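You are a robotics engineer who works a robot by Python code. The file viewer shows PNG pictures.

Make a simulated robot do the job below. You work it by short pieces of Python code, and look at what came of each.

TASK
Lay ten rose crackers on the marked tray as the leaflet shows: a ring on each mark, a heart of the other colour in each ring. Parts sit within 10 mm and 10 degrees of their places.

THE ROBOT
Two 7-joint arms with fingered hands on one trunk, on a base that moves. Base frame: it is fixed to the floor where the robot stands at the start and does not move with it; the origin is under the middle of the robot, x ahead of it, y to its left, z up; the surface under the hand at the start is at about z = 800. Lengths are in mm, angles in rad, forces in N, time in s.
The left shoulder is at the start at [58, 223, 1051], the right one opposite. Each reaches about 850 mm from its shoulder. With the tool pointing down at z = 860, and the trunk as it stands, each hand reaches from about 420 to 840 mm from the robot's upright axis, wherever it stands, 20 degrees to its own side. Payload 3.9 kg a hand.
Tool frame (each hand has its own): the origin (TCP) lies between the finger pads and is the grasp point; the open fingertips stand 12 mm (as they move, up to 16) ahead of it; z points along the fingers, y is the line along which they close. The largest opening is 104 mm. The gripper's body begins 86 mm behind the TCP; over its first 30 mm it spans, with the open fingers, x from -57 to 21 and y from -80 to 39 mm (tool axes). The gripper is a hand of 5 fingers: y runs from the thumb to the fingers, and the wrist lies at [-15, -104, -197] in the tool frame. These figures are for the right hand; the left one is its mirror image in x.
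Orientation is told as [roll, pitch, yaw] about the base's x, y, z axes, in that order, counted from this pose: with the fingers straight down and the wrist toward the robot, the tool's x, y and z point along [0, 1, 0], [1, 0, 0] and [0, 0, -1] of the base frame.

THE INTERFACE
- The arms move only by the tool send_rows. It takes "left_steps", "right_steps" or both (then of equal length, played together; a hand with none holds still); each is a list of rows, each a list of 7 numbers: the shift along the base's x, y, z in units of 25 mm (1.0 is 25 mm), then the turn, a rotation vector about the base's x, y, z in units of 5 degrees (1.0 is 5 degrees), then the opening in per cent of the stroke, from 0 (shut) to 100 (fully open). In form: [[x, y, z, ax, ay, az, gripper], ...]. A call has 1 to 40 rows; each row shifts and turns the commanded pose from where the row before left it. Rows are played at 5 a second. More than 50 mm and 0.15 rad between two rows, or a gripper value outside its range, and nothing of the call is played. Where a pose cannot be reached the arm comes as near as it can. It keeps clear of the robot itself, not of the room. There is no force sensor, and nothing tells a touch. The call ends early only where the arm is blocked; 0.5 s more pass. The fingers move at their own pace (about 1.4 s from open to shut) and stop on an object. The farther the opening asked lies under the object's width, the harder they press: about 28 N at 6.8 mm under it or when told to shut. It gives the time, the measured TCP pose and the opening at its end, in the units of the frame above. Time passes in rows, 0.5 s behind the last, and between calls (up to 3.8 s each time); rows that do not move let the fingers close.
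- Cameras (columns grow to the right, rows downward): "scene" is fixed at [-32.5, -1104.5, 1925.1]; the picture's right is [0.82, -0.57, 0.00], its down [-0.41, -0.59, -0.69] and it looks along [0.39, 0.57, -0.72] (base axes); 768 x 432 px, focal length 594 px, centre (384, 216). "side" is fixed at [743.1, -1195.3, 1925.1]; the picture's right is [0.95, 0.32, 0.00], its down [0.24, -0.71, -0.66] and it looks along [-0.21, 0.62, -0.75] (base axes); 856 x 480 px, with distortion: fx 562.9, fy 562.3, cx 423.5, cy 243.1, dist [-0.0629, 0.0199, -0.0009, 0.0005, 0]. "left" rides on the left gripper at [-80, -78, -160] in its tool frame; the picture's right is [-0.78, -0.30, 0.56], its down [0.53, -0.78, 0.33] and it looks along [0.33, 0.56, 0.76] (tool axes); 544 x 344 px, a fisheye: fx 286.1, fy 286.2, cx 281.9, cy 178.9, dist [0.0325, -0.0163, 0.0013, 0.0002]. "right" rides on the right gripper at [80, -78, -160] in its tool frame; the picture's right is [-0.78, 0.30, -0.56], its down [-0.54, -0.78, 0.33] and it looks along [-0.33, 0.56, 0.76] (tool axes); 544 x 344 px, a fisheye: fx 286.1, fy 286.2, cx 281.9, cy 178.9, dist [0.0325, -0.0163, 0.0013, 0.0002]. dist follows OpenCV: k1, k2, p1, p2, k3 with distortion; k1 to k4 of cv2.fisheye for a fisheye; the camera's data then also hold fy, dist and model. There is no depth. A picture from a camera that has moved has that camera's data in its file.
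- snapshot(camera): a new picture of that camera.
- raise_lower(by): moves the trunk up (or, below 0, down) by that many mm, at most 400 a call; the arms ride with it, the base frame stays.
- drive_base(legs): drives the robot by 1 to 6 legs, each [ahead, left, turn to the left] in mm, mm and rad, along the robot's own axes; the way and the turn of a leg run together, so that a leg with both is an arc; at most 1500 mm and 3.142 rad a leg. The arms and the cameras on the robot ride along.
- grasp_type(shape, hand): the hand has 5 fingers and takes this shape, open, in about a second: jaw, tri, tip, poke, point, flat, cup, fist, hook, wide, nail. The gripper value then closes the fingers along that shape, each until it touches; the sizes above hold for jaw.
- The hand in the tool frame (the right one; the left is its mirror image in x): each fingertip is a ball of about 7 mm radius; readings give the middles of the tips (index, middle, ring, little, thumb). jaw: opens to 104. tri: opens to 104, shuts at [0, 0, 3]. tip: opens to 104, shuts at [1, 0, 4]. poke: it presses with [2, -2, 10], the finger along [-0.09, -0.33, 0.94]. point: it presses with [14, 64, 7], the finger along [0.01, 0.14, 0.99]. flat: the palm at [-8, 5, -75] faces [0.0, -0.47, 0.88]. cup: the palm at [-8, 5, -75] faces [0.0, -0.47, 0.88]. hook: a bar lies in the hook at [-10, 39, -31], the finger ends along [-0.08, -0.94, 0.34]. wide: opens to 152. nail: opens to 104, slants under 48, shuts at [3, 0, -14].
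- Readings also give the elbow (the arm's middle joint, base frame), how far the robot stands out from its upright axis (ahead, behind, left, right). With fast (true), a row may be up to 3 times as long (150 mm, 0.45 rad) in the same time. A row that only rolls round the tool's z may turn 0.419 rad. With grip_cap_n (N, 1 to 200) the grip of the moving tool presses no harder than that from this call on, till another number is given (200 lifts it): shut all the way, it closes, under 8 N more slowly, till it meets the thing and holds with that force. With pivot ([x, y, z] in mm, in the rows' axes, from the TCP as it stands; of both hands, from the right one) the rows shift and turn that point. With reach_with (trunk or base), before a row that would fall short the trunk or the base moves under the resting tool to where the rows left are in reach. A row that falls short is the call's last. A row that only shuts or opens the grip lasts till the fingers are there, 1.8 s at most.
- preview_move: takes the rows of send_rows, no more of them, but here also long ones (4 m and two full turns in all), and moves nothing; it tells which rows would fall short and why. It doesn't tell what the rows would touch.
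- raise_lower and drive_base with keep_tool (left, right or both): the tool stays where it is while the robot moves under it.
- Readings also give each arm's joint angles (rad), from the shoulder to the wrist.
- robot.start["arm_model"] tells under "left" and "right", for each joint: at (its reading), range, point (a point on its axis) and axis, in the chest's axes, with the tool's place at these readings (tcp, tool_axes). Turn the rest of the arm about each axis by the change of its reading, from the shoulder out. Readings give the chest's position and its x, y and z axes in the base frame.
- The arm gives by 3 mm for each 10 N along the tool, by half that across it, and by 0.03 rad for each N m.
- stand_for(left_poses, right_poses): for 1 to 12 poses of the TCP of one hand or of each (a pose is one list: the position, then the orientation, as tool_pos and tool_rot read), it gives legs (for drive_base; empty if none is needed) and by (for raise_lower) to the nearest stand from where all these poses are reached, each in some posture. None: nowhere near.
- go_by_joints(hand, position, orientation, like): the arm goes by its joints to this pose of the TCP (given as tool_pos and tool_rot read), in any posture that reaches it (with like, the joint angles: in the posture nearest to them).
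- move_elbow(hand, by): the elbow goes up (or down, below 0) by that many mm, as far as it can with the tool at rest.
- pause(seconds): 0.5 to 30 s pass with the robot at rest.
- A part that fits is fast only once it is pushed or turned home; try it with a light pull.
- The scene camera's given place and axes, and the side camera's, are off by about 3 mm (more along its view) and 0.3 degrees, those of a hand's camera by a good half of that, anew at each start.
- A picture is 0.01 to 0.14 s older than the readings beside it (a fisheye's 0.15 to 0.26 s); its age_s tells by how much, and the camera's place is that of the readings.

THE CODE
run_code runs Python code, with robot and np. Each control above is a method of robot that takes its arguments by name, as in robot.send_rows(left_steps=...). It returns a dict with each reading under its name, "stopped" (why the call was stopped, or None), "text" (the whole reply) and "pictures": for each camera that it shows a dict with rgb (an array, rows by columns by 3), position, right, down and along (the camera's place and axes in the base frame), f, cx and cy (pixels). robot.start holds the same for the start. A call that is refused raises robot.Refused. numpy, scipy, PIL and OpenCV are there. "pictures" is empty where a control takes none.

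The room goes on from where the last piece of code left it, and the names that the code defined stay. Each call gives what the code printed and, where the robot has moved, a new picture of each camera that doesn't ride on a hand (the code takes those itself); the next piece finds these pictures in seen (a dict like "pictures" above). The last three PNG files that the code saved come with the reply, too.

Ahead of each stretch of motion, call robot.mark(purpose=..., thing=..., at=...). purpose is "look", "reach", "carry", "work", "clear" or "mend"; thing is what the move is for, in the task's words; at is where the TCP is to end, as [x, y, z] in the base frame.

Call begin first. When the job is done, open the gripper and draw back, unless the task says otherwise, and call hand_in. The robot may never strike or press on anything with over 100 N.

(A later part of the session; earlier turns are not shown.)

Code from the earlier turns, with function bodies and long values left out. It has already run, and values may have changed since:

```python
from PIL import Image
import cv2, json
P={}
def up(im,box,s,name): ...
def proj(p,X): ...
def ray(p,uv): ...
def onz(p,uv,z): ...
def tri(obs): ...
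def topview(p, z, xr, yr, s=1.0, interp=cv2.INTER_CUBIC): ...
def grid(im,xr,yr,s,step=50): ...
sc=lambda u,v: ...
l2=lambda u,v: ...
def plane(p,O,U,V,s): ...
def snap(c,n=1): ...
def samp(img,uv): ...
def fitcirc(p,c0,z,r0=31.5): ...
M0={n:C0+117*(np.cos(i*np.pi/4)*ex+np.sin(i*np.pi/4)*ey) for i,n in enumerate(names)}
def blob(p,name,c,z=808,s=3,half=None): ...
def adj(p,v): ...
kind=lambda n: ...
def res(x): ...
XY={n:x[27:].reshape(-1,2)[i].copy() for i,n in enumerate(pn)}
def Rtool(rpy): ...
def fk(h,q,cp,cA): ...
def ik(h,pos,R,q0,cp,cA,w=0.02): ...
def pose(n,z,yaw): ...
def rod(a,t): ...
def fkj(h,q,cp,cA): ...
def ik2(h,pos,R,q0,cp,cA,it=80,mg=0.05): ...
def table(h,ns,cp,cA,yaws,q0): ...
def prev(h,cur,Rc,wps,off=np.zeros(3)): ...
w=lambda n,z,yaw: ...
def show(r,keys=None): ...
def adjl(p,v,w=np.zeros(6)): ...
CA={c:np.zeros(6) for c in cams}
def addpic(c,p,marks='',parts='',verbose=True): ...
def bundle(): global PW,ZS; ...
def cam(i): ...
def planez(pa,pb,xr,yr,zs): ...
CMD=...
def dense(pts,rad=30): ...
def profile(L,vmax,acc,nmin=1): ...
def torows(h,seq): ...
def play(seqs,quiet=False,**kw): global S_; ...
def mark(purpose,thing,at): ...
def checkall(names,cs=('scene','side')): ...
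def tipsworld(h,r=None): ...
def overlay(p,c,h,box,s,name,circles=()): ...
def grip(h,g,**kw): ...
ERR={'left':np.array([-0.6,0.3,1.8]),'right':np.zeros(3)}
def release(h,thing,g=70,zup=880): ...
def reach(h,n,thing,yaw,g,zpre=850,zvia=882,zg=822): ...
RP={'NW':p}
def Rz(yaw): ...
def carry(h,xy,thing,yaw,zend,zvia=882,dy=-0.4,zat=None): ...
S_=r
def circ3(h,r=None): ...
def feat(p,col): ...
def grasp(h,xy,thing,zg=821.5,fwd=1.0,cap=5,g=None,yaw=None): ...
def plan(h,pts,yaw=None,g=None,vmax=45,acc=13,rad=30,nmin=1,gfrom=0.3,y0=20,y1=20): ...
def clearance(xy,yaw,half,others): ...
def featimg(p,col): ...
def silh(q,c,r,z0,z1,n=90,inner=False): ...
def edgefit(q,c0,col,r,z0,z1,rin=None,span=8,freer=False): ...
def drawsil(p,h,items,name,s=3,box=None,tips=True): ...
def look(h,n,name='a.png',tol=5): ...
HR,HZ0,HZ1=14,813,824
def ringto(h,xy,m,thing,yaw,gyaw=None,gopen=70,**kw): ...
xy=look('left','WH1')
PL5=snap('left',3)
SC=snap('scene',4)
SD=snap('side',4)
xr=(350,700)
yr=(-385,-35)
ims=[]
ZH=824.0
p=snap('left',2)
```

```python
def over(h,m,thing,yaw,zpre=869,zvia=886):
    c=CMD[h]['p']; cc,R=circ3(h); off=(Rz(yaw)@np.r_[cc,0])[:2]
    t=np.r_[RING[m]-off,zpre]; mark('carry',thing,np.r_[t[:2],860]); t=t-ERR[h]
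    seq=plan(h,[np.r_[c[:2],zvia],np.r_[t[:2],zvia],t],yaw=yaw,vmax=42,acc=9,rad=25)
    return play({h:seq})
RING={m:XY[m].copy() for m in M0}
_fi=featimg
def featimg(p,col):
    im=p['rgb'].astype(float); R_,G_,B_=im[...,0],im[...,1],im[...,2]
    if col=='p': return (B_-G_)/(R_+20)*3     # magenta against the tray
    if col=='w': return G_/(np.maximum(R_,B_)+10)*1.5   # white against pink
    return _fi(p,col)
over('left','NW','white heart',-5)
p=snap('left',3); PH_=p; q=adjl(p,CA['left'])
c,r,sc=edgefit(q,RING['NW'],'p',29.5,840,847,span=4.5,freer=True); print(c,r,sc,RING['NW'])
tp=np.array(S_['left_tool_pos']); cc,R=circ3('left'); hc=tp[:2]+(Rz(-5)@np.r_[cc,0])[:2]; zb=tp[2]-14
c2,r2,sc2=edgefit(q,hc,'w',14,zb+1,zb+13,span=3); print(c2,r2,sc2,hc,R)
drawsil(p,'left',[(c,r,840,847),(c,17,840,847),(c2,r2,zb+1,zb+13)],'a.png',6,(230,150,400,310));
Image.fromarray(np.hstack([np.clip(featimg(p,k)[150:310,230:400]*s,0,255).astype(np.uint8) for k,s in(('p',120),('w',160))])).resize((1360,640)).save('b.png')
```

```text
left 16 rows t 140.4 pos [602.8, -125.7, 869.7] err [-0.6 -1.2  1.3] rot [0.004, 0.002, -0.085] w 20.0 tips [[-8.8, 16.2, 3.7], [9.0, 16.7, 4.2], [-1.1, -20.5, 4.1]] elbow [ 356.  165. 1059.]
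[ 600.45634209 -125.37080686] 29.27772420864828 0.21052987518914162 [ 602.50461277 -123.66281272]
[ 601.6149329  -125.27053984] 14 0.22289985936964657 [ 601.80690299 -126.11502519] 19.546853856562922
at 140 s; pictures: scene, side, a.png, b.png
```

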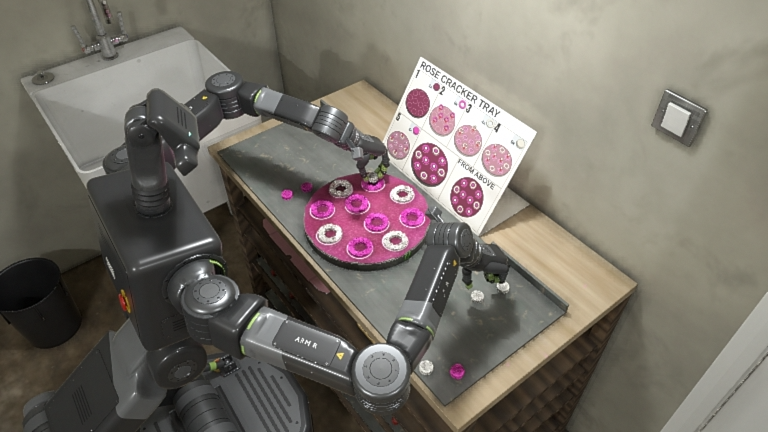

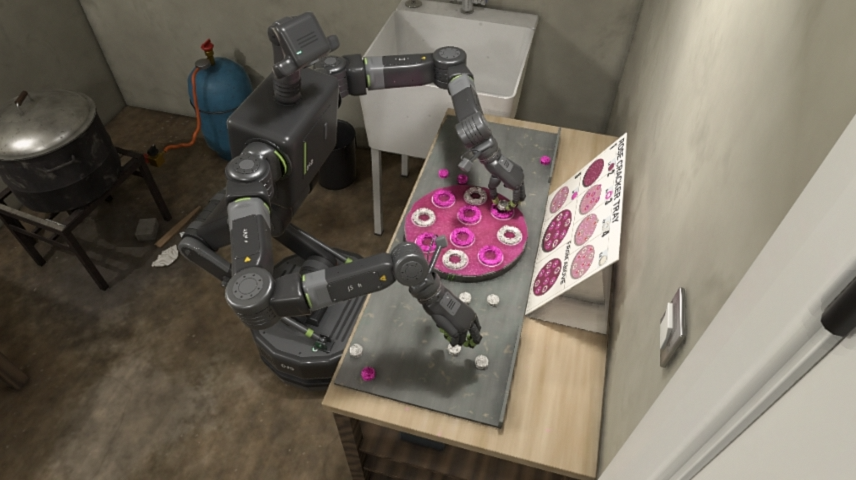

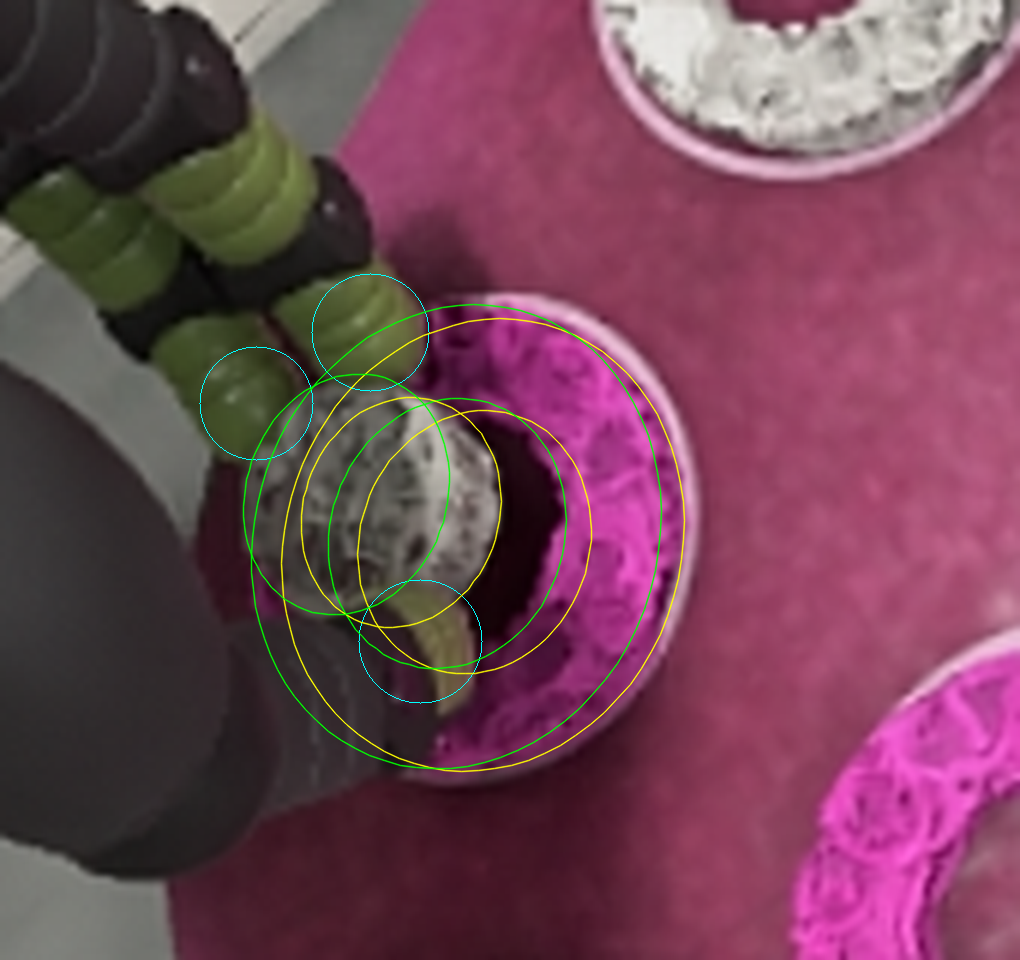

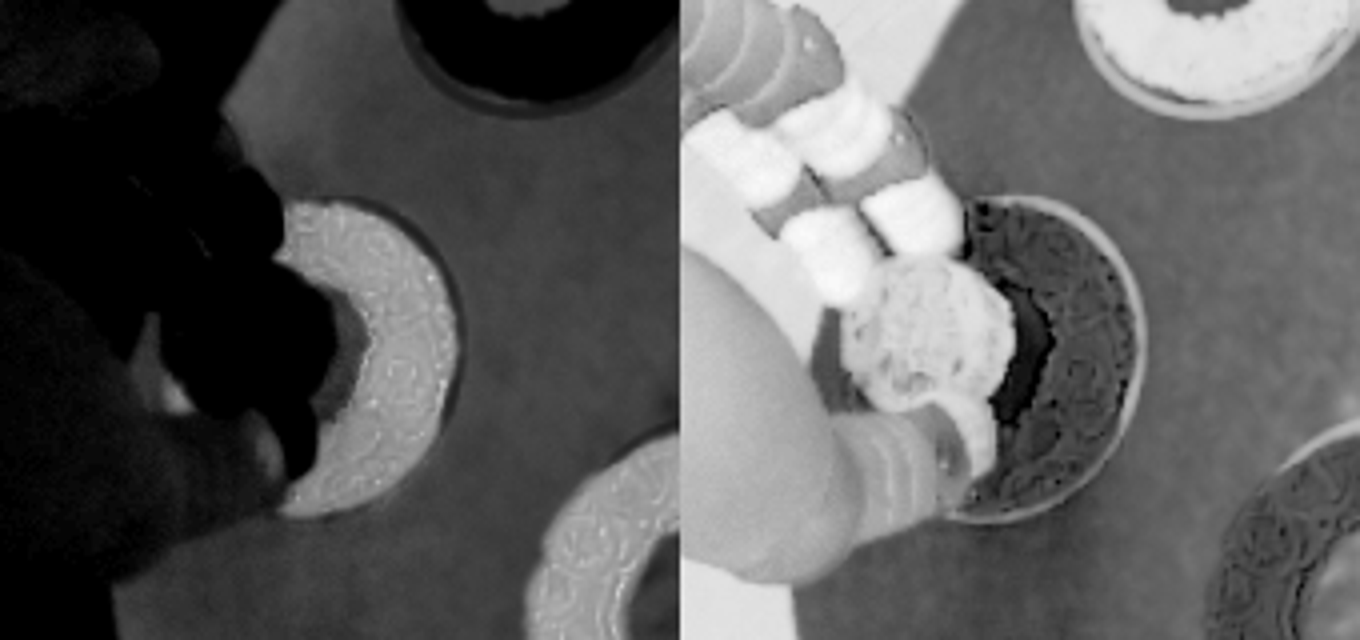

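```python
def gauge(h,m,name='a.png',zg=None):
    p=snap(h,2); q=adjl(p,CA[h]); col='w' if m in('N','S','E','W') else 'p'; yaw=CMD[h]['yaw']
    c,r,sc=edgefit(q,RING[m],col,29.4,840,848,rin=16.5,span=4.5)
    tp=np.array(S_[h+'_tool_pos']); cc,R=circ3(h); hc=tp[:2]+(Rz(yaw)@np.r_[cc,0])[:2]; zb=tp[2]-((zg or ZH)-810)
    c2,r2,sc2=edgefit(q,hc,'w' if col=='p' else 'p',14,zb+1,zb+13,span=1.5)
    print(m,'ring',np.round(c,1),round(sc,2),'vs prior',np.round(c-RING[m],1),'heart',np.round(c2,1),round(sc2,2),'by tips',np.round(hc,1),'R',round(R,1),'ring-heart',np.round(c-c2,1),np.round(c-hc,1))
    box=(230,150,400,310) if h=='left' else (160,150,330,310)
    overlay(p,h,None,box,5,name,[(*c,840,29.4,(255,255,0)),(*c,848,16.5,(0,255,0)),(*c2,zb+1,14,(0,255,255)),(*c2,zb+13,14,(0,128,255))])
    return c,c2,hc,R
def insert(h,d,thing,z=860.3):
    c=CMD[h]; t=np.r_[c['p'][:2]+d,z-ERR[h][2]]; mark('carry',thing,t+ERR[h])
    m1=np.r_[t[:2],c['p'][2]-2]; m2=np.r_[t[:2],(m1[2]+t[2])/2-1]
    return play({h:[(m1,c['yaw'],0),(m2,c['yaw'],0),(t,c['yaw'],0)]})
c,c2,hc,R=gauge('left','NW','b.png')
insert('left',c-(c2+hc)/2,'white heart')
gauge('left','NW');
```

```text
NW ring [ 600.3 -125. ] 0.21 vs prior [-2.2 -1.4] heart [ 601.6 -125.3] 0.22 by tips [ 601.8 -126.1] R 19.5 ring-heart [-1.3  0.3] [-1.5  1.1]
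left 3 rows t 141.5 pos [600.9, -122.8, 860.5] err [-1.1  1.   0.8] rot [0.004, 0.002, -0.085] w 20.0 tips [[-8.8, 16.2, 3.7], [9.0, 16.7, 4.2], [-1.1, -20.5, 4.1]] elbow [ 351.  166. 1051.]
NW ring [ 599.8 -124.5] 0.19 vs prior [-2.7 -0.8] heart [ 600.5 -123. ] 0.22 by tips [ 599.9 -123.2] R 19.5 ring-heart [-0.6 -1.5] [-0.1 -1.3]
at 142 s; pictures: scene, side, b.png, a.png
```

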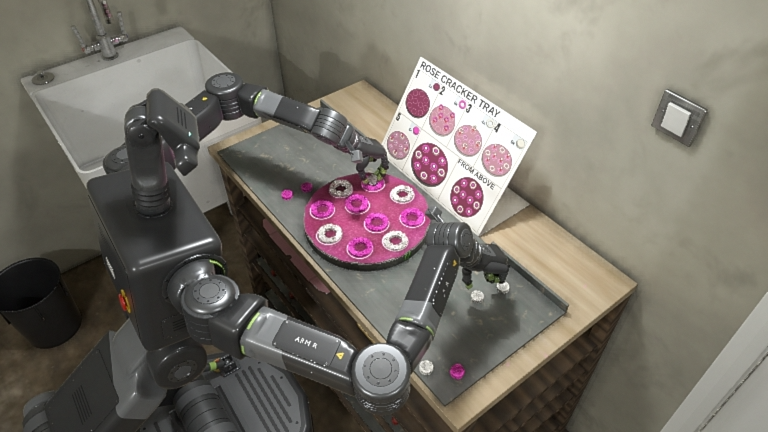

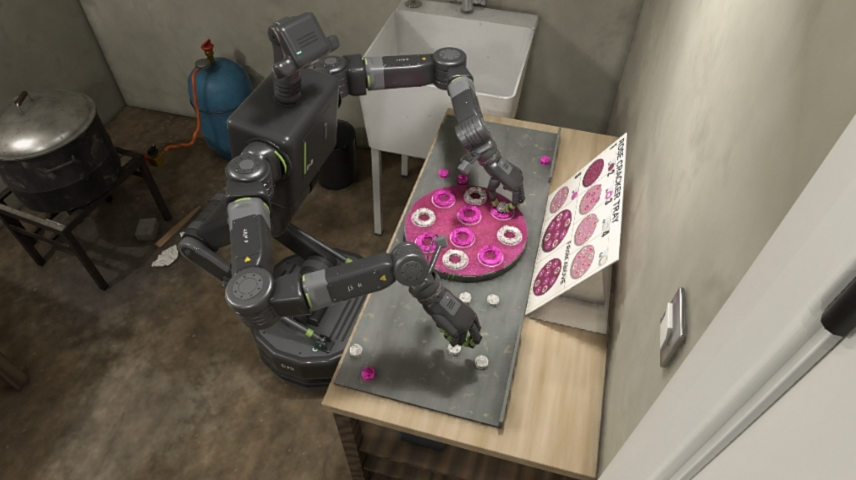

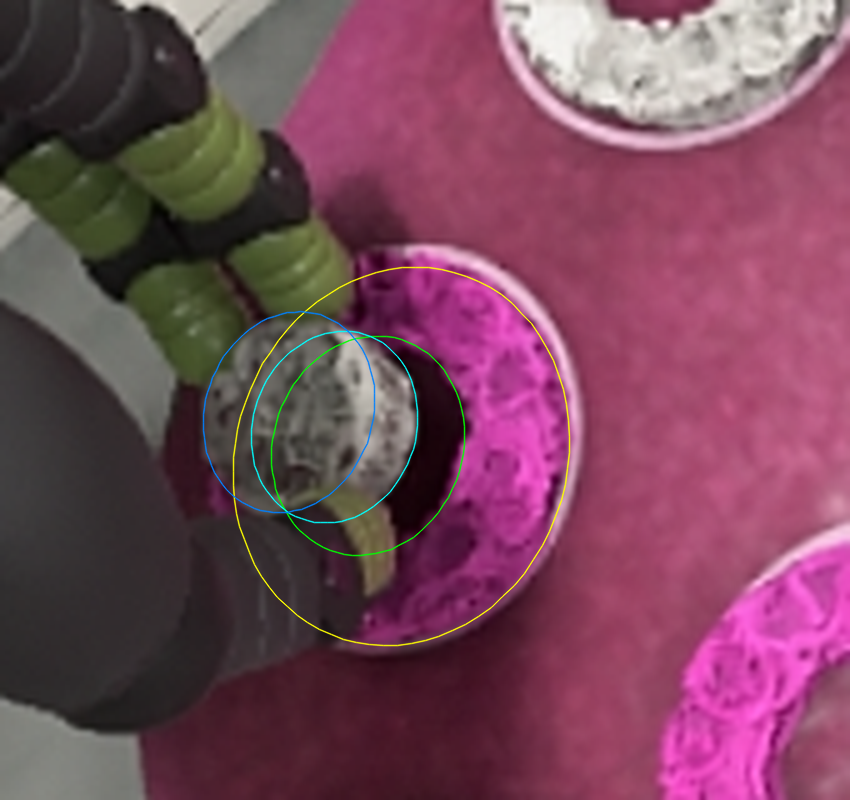

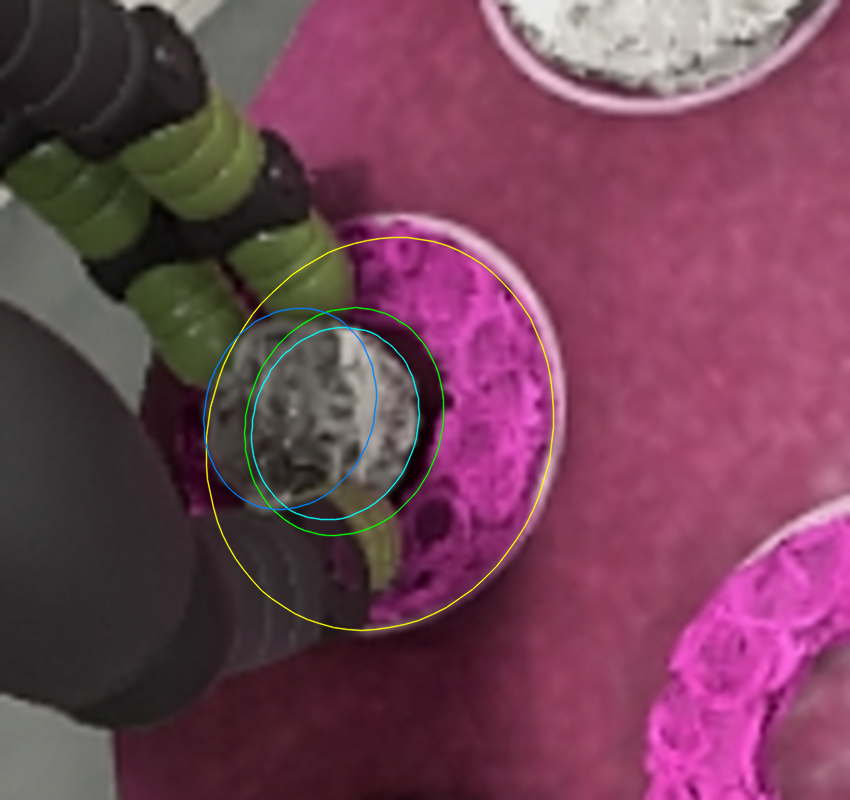

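```python
def seated(h,m,name='a.png'):
    p=snap(h,2); q=adjl(p,CA[h]); col='w' if m in('N','S','E','W') else 'p'
    c,r,sc=edgefit(q,RING[m],col,29.4,840,848,span=4.5)
    c2,r2,sc2=edgefit(q,c,'w' if col=='p' else 'p',14,846,851,span=4.5)
    print(m,'ring',np.round(c,1),round(sc,2),'vs mark',np.round(c-XY[m],1),'heart-ring',np.round(c2-c,1),round(sc2,2))
    box=(240,160,390,310) if h=='left' else (170,160,320,310)
    a=overlay(p,h,None,box,5,name,[(*c,840,29.4,(255,255,0)),(*c2,851.5,14,(0,128,255))]); b=overlay(p,h,None,box,5,name)
    Image.fromarray(np.hstack([b,a])).save(name); RP['h'+m]=p
release('left','white heart',g=34,zup=884)
seated('left','NW')
```

```text
left 4 rows t 143.9 pos [601.6, -123.8, 884.8] err [-0.4 -0.   0.8] rot [0.004, 0.002, -0.085] w 32.2 tips [[-9.5, 23.9, 4.5], [8.9, 25.1, 4.6], [-0.6, -25.1, 3.6]] elbow [ 350.  166. 1062.]
NW ring [ 601.3 -123.5] 0.28 vs mark [-1.2  0.1] heart-ring [ 0.8 -0.7] 0.34
at 144 s; pictures: scene, side, a.png
```

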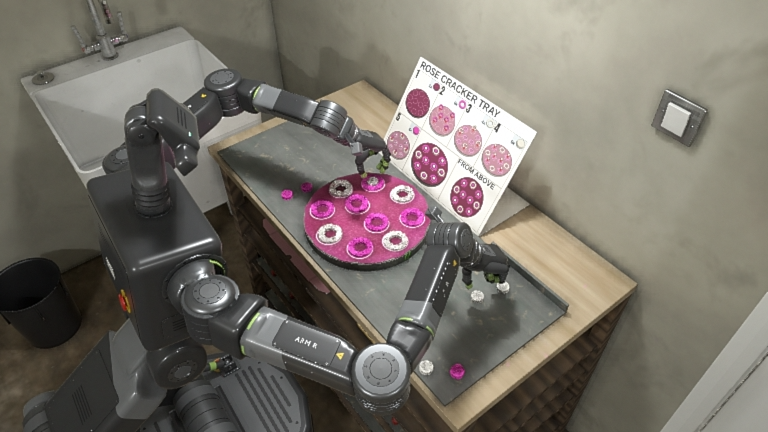

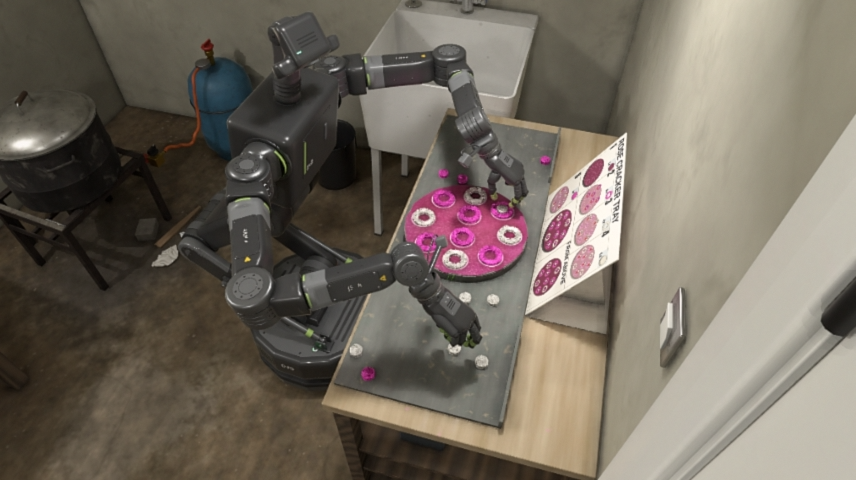

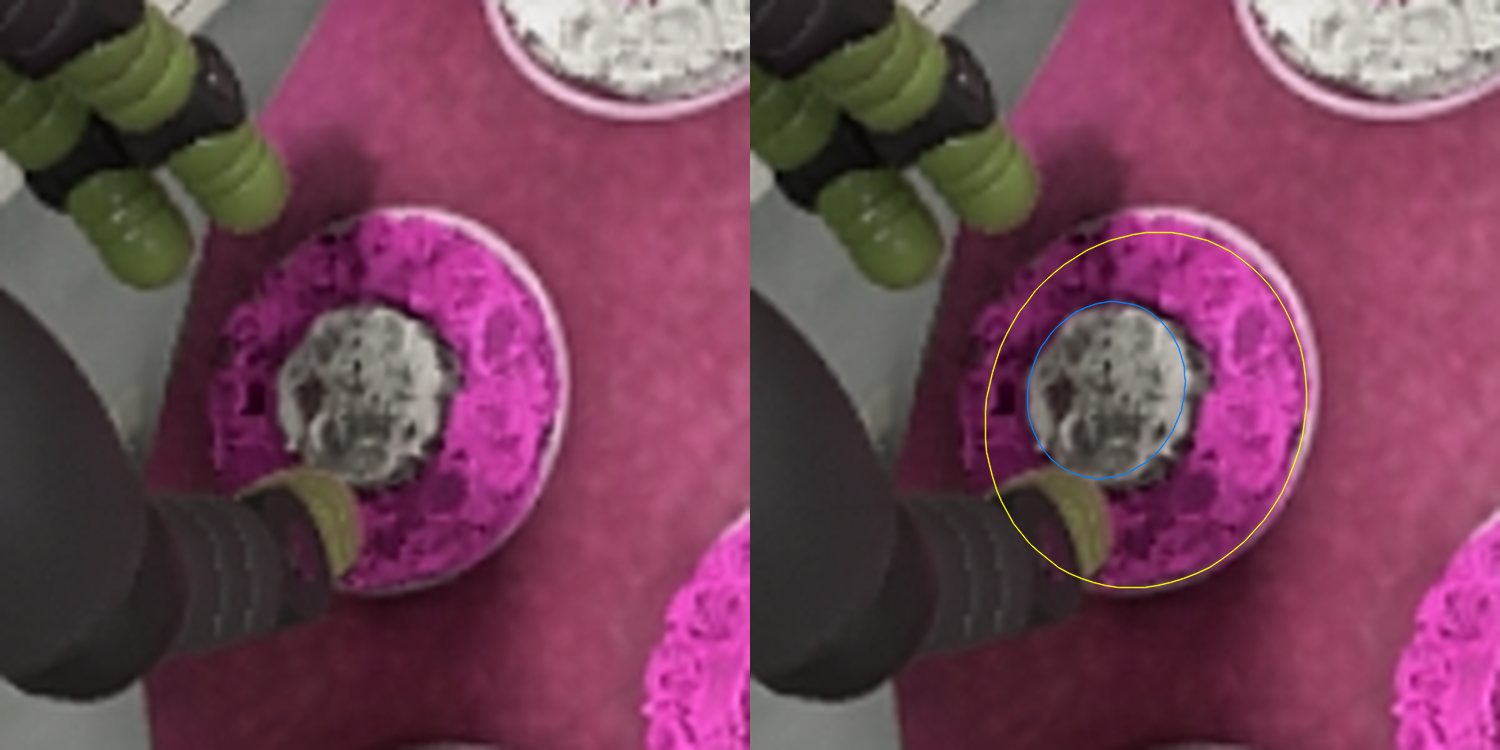

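```python
print(prev('left',CMD['left']['p'],Rz(-5),[w('PH1',885,50),w('PH1',885,98),w('PH1',823,98),w('PH1',885,98),w('N',870,45),w('N',860,0)]))
cp=np.array(S_['chest position']); cA=np.array(S_['chest axes'])
q,e,er,ps=ik2('left',np.r_[XY['PH1'],823],Rz(98),np.array(S_['left_joint angles']),cp,cA); print(np.round(q,2),e,np.round(ps[3]),np.round(ps[5]))
xr=(620,740); yr=(40,260)
Image.fromarray(np.vstack([grid(topview(adjl(P['left'],CA['left']),810,xr,yr,4),xr,yr,4,20),grid(topview(adjl(SD,CA['side']),810,xr,yr,4),xr,yr,4,20)])).save('b.png')
```

```text
every row is in reach
left fingertips at the last pose, as now bent (base frame): [[664.0, -213.0, 857.0], [665.0, -195.0, 857.0], [633.0, -179.0, 916.0], [632.0, -167.0, 923.0], [615.0, -204.0, 857.0]]
[ 1.68  0.33 -1.55  0.62 -2.19  1.79 -1.19] 0.04225269663362084 [ 375.  110. 1034.] [ 670.   41. 1020.]
at 144 s; pictures: scene, side, b.png
```

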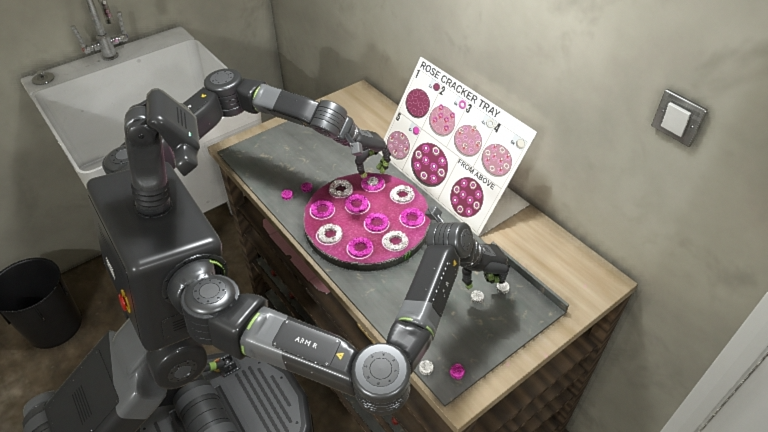

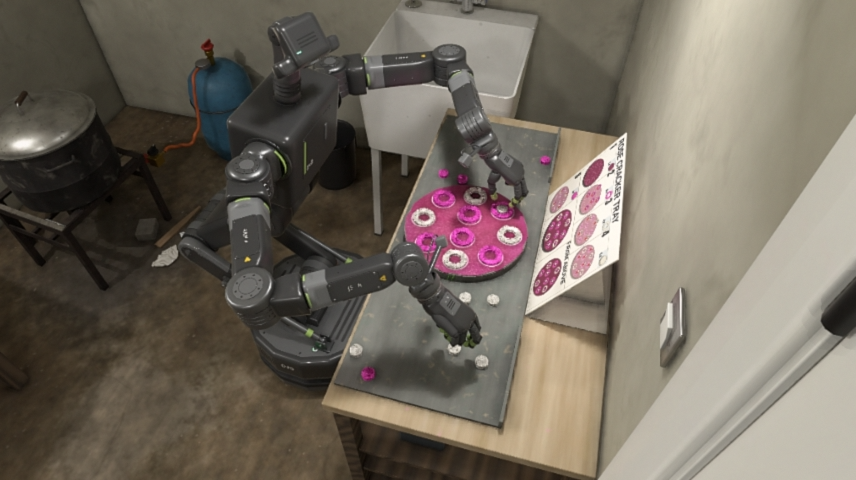

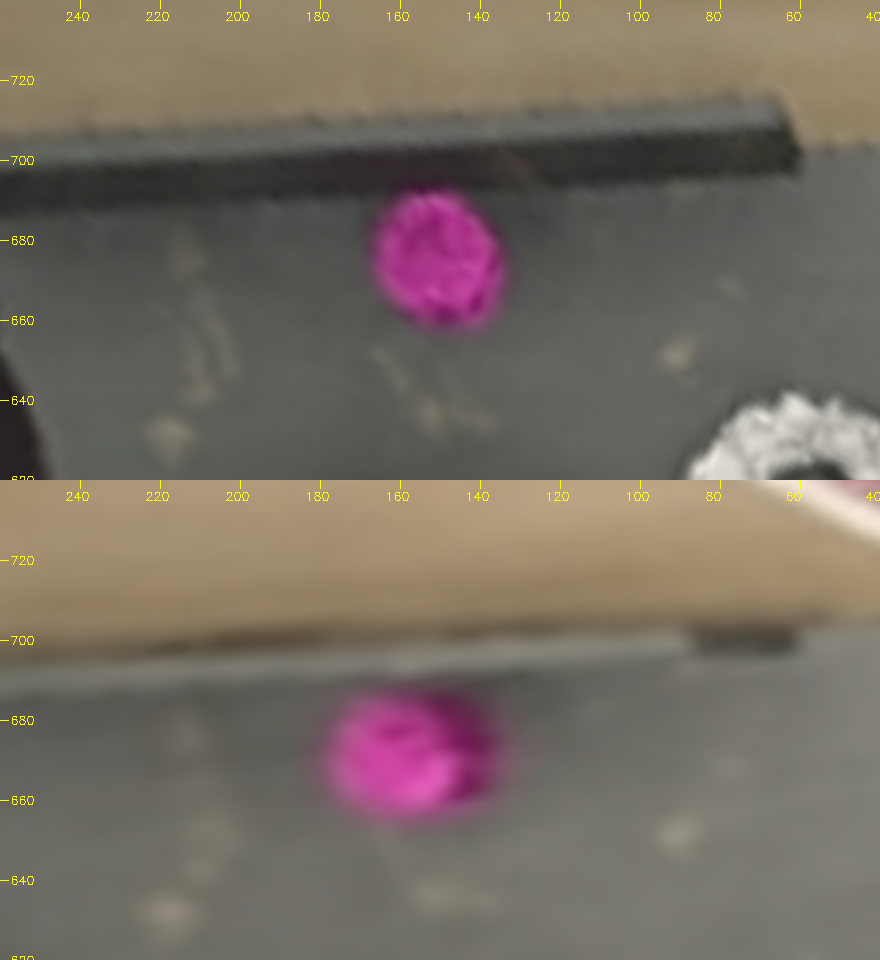

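```python
t=np.r_[XY['PH1'],880]; mark('clear','white heart',t)
r=play({'left':plan('left',[t-ERR['left']],yaw=98,g=40,y0=5,y1=5)}); print(r['left_joint angles'])
xy=look('right','WH4','b.png')
cc,R=grasp('right',xy,'white heart',zg=ZH,fwd=0.7,cap=4); assert 17.5<R<22
over('right','SW','white heart',10)
c,c2,hc,R=gauge('right','SW')
```

```text
left 17 rows t 147.7 pos [671.4, 146.5, 880.0] err [0.4 0.4 0.6] rot [0.005, 0.0, 1.707] w 37.2 tips [[-8.3, 26.9, 4.1], [9.9, 27.4, 3.6], [0.3, -28.3, 4.0]] elbow [ 373.  111. 1065.]
[1.787, 0.337, -1.573, 0.63, -2.161, 1.862, -1.248]
WH4 seen [ 597.9 -553.3] r 14.0 score 0.29 rel [-2.9  4.9] d [-2.9  4.9]
Traceback (most recent call last):
  File "code42", line 4, in <module>
    xy=look('right','WH4','b.png')
  File "code32", line 33, in look
    assert np.linalg.norm(d)<tol and sc>0.12,'part not where expected'
           ^^^^^^^^^^^^^^^^^^^^^^^^^^^^^^^^^
AssertionError: part not where expected
at 148 s; pictures: scene, side, b.png
```

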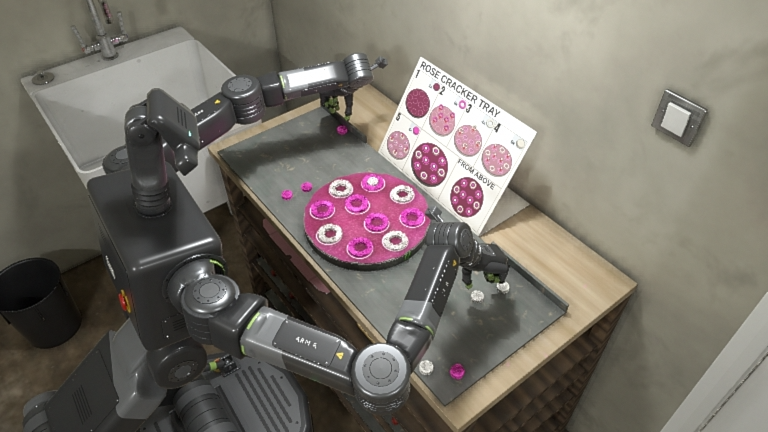

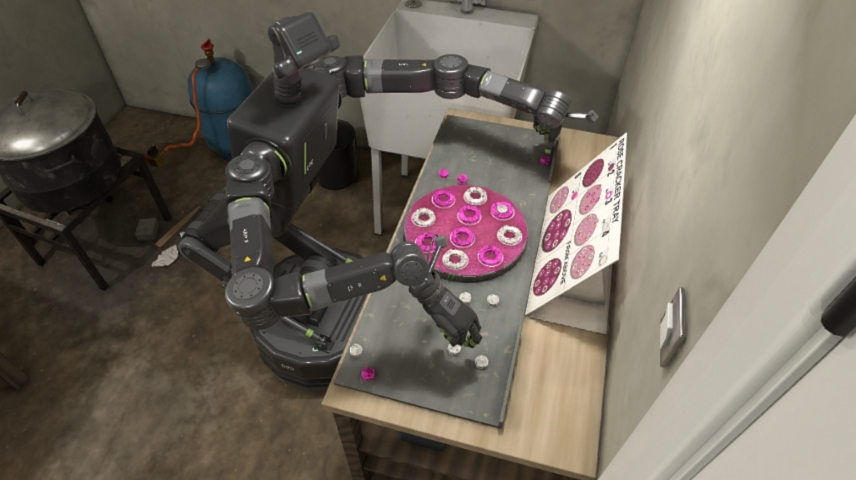

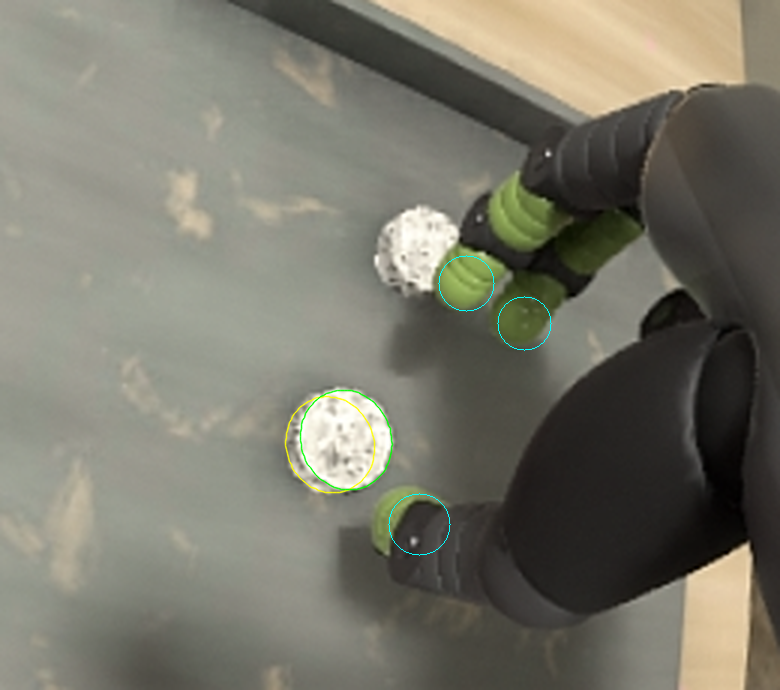

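```python
def look(h,n,name='a.png',tol=5):
    p=snap(h,2); q=adjl(p,CA[h]); ring=n[1]=='R'
    geo=(29.7,811,818) if ring else (HR,811,823)
    c,r,sc=edgefit(q,XY[n],n[0],*geo,rin=17 if ring else None,freer=True)
    e=np.array(S_[h+'_tool_pos'][:2])-CMD[h]['p'][:2]-ERR[h][:2]; xy=c-0.6*e; d=c-XY[n]
    print(n,'seen',np.round(c,1),'r',round(r,1),'score',round(sc,2),'vs prior',np.round(d,1),'arm err',np.round(e,1))
    drawsil(p,h,[(c,r,*geo[1:])],name)
    assert np.linalg.norm(d)<tol and sc>0.12,'part not where expected'
    return xy-0.2*d
xy=look('right','WH4','b.png')
cc,R=grasp('right',xy,'white heart',zg=ZH,fwd=0.7,cap=4); assert 17.5<R<22
over('right','SW','white heart',10)
c,c2,hc,R=gauge('right','SW')
```

```text
WH4 seen [ 598.2 -553.9] r 13.9 score 0.29 vs prior [-0.8  1.6] arm err [ 1.8 -2.7]
right 8 rows t 150.8 pos [597.8, -555.0, 822.5] err [-0.5 -2.1 -1. ] rot [0.0, 0.003, -0.174] w 22.4 tips [[9.0, 16.5, 3.6], [-9.4, 18.1, 3.8], [0.7, -21.0, 2.8]] elbow [ 230. -704. 1020.]
grip circle [ 0.2 -0.7] 20.3
right 17 rows t 155.2 pos [440.6, -133.4, 868.1] err [ 0.9 -0.6 -0.4] rot [0.002, 0.003, 0.179] w 21.5 tips [[9.0, 16.5, 3.6], [-9.4, 18.1, 3.8], [0.0, -21.3, 2.7]] elbow [ 383. -469. 1037.]
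SW ring [ 438.  -133.2] 0.19 vs prior [-0.7 -0.8] heart [ 439.8 -134.2] 0.2 by tips [ 439.7 -133.7] R 20.4 ring-heart [-1.8  1. ] [-1.7  0.4]
at 155 s; pictures: scene, side, b.png, a.png
```

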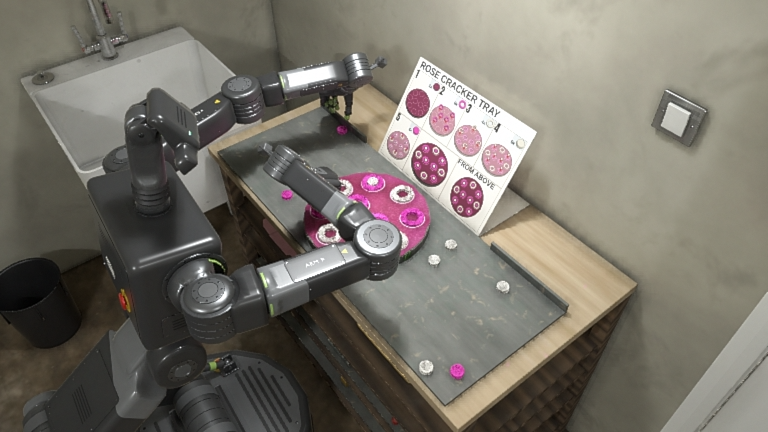

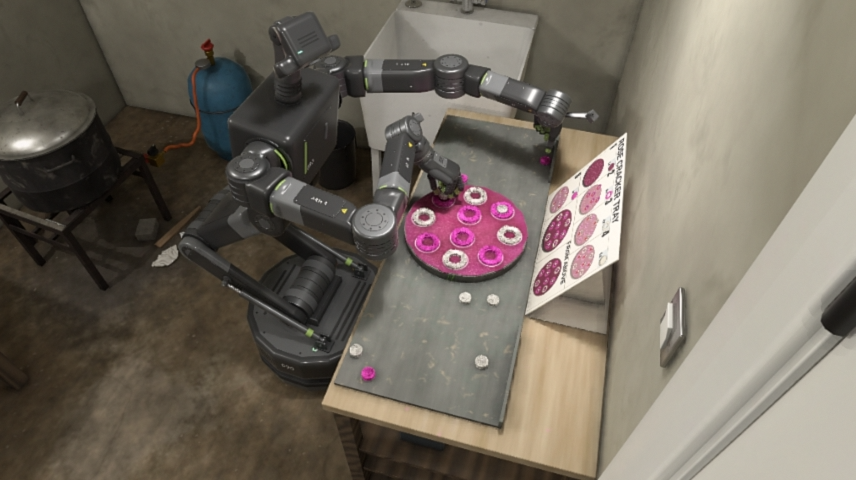

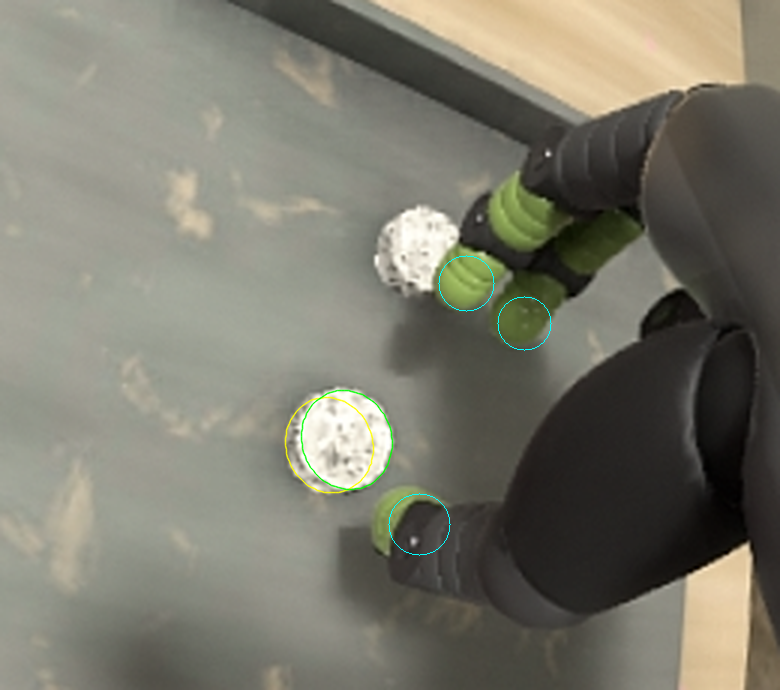

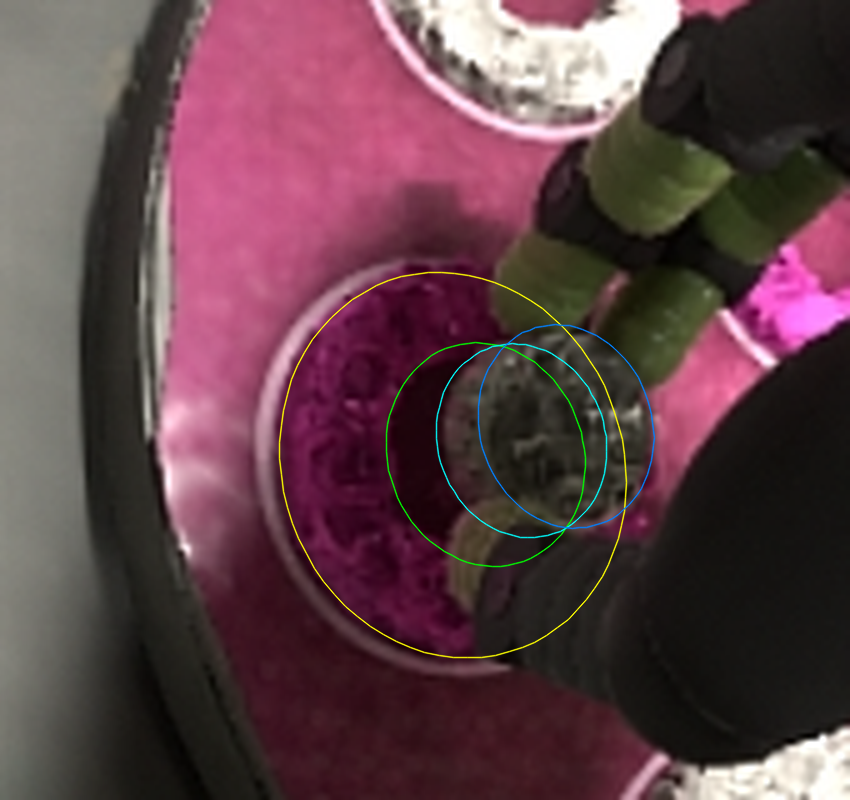

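```python
ERR['right']=np.array([0,0,-0.1])
insert('right',c-(c2+hc)/2,'white heart',z=859.5)
c,c2,hc,R=gauge('right','SW',zg=823)
```

```text
right 3 rows t 156.2 pos [438.9, -132.9, 859.6] err [ 0.9 -0.8  0. ] rot [-0.002, -0.002, 0.177] w 21.5 tips [[9.0, 16.5, 3.6], [-9.4, 18.1, 3.8], [0.0, -21.3, 2.7]] elbow [ 381. -463. 1030.]
SW ring [ 435.6 -132.4] 0.17 vs prior [-3.1  0.1] heart [ 436.2 -133.9] 0.21 by tips [ 438.  -133.2] R 20.4 ring-heart [-0.6  1.4] [-2.5  0.7]
at 156 s; pictures: scene, side, a.png
```

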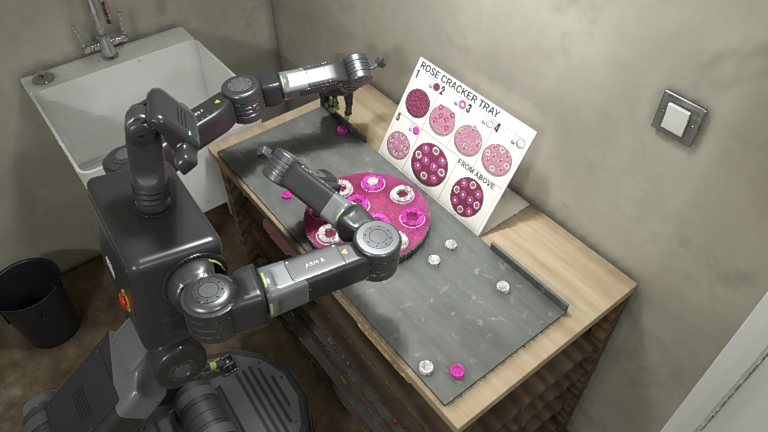

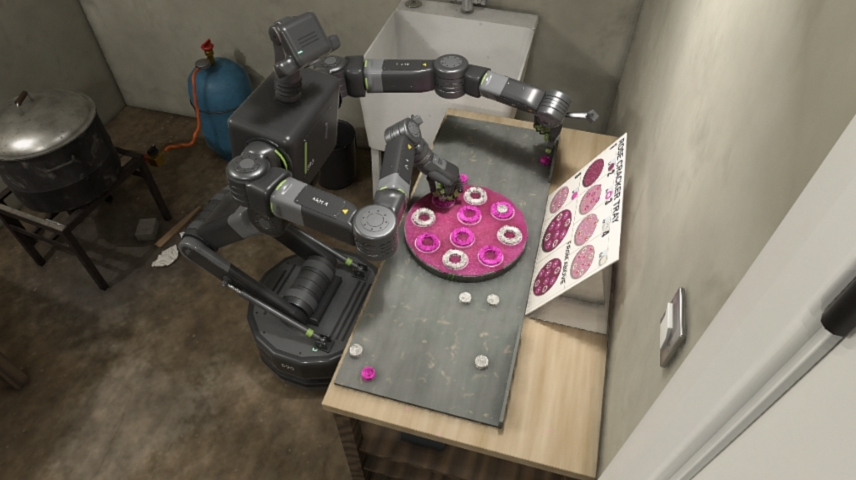

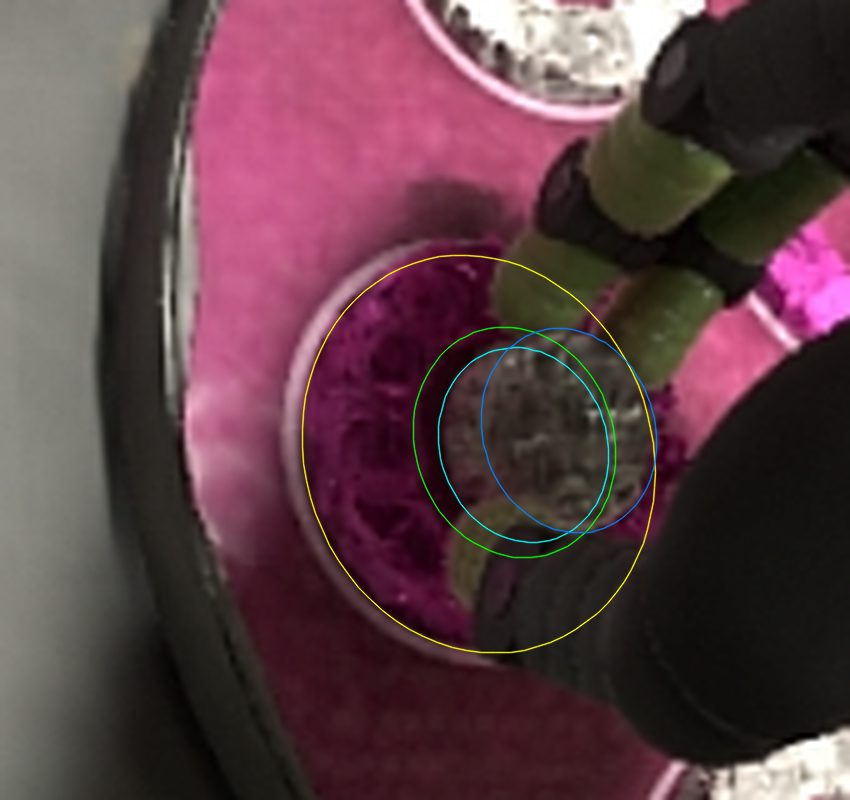

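```python
release('right','white heart',g=34,zup=884)
seated('right','SW')
```

```text
right 4 rows t 158.1 pos [438.5, -133.1, 884.5] err [ 0.5 -1.   0.5] rot [-0.002, -0.002, 0.177] w 34.5 tips [[8.9, 25.4, 4.2], [-8.9, 25.3, 4.7], [-0.6, -26.2, 2.6]] elbow [ 382. -459. 1042.]
SW ring [ 439.8 -133.2] 0.27 vs mark [ 1.2 -0.7] heart-ring [ 2.2 -1.4] 0.33
at 158 s; pictures: scene, side, a.png
```

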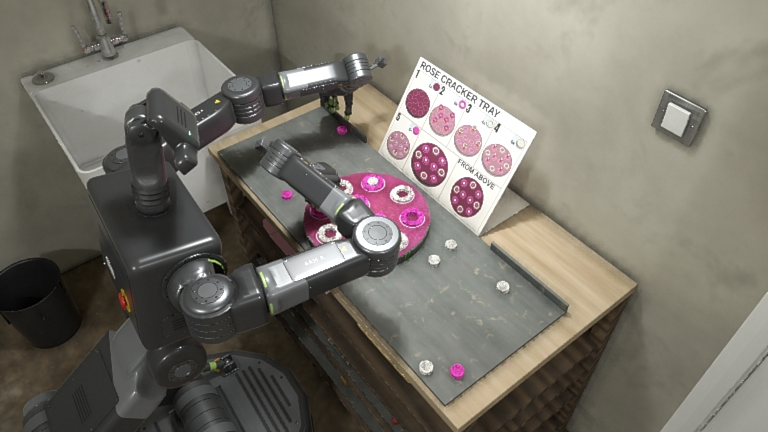

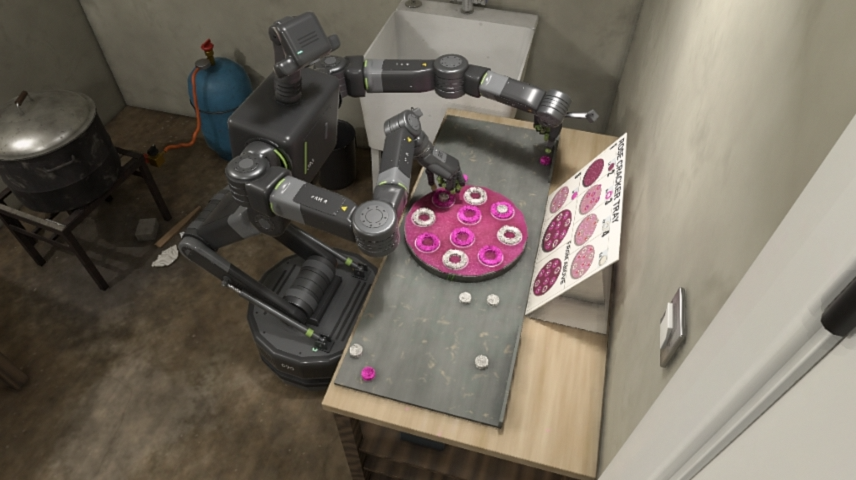

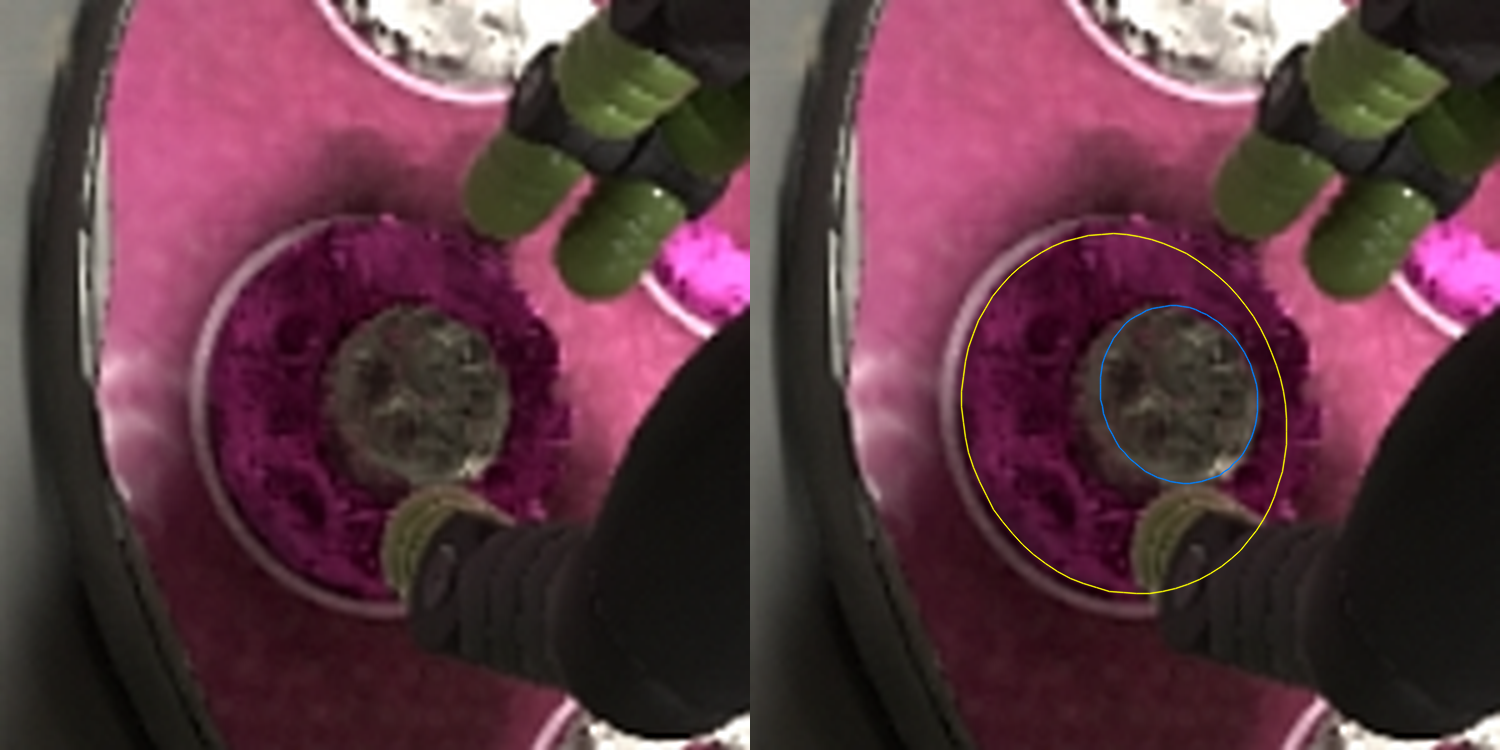

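```python
def heart(h,n,m,thing,gyaw,pyaw,skipreach=False,zg=824.2,g=42):
    if not skipreach: reach(h,n,thing,gyaw,g,zpre=852,zg=zg)
    xy=look(h,n,'c.png')
    cc,R=grasp(h,xy,thing,zg=zg,fwd=0.7,cap=4); assert 17.5<R<22,'no heart'
    z0=(S_[h+'_tool_pos'][2]+zg)/2
    over(h,m,thing,pyaw)
    c,c2,hc,R=gauge(h,m,'b.png',zg=z0); d=c-(c2+hc)/2; assert 17.5<R<22 and np.linalg.norm(d)<6,'check'
    insert(h,d,thing,z=859.6)
    c,c2,hc,R=gauge(h,m,'b.png',zg=z0); d=c-(c2+hc)/2; assert np.linalg.norm(d)<2.8,'off centre'
    release(h,thing,g=34,zup=884); seated(h,m)
heart('right','WH3','IW','white heart',-10,5)
```

```text
right 11 rows t 161.6 pos [585.0, -416.7, 851.6] err [ 0.9 -1.8 -0.5] rot [-0.004, 0.0, -0.174] w 41.7 tips [[8.9, 29.1, 4.4], [-8.9, 27.8, 4.0], [-0.3, -29.4, 2.9]] elbow [ 292. -650. 1028.]
WH3 seen [ 583.2 -414.2] r 13.9 score 0.24 vs prior [-1.   0.7] arm err [ 0.9 -1.8]
right 6 rows t 164.1 pos [583.8, -414.5, 824.8] err [ 0.3 -1.1  0.5] rot [-0.004, 0.0, -0.174] w 19.1 tips [[7.5, 14.0, 4.0], [-7.0, 15.1, 4.1], [0.2, -22.2, 3.0]] elbow [ 293. -651. 1013.]
grip circle [ 0.2 -3.1] 19.1
right 12 rows t 167.5 pos [526.8, -171.0, 868.2] err [ 1.1 -1.8 -0.9] rot [-0.002, 0.0, 0.087] w 20.3 tips [[9.3, 14.4, 3.6], [-9.2, 15.3, 3.7], [0.3, -22.0, 2.7]] elbow [ 376. -493. 1033.]
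IW ring [ 521.4 -168.6] 0.18 vs prior [-1.3  0.6] heart [ 523.3 -172.3] 0.21 by tips [ 524.4 -171. ] R 19.6 ring-heart [-2.   3.7] [-3.   2.5]
right 3 rows t 168.5 pos [523.8, -167.0, 859.1] err [ 0.5 -0.9 -0.6] rot [-0.002, -0.002, 0.087] w 19.6 tips [[9.3, 14.4, 3.6], [-9.2, 15.3, 3.7], [0.3, -22.0, 2.7]] elbow [ 380. -492. 1029.]
IW ring [ 520.  -166.3] 0.15 vs prior [-2.6  2.9] heart [ 519.9 -168. ] 0.22 by tips [ 521.4 -167. ] R 19.6 ring-heart [0.1 1.7] [-1.4  0.7]
right 4 rows t 170.5 pos [523.2, -167.5, 882.6] err [-0.1 -1.4 -1.4] rot [-0.002, 0.0, 0.087] w 35.7 tips [[8.6, 24.9, 4.8], [-9.2, 25.0, 3.3], [-0.8, -26.0, 2.6]] elbow [ 382. -487. 1046.]
IW ring [ 522.  -167.5] 0.29 vs mark [-0.6  1.7] heart-ring [-0.2 -0.7] 0.32
at 171 s; pictures: scene, side, c.png, b.png, a.png
```

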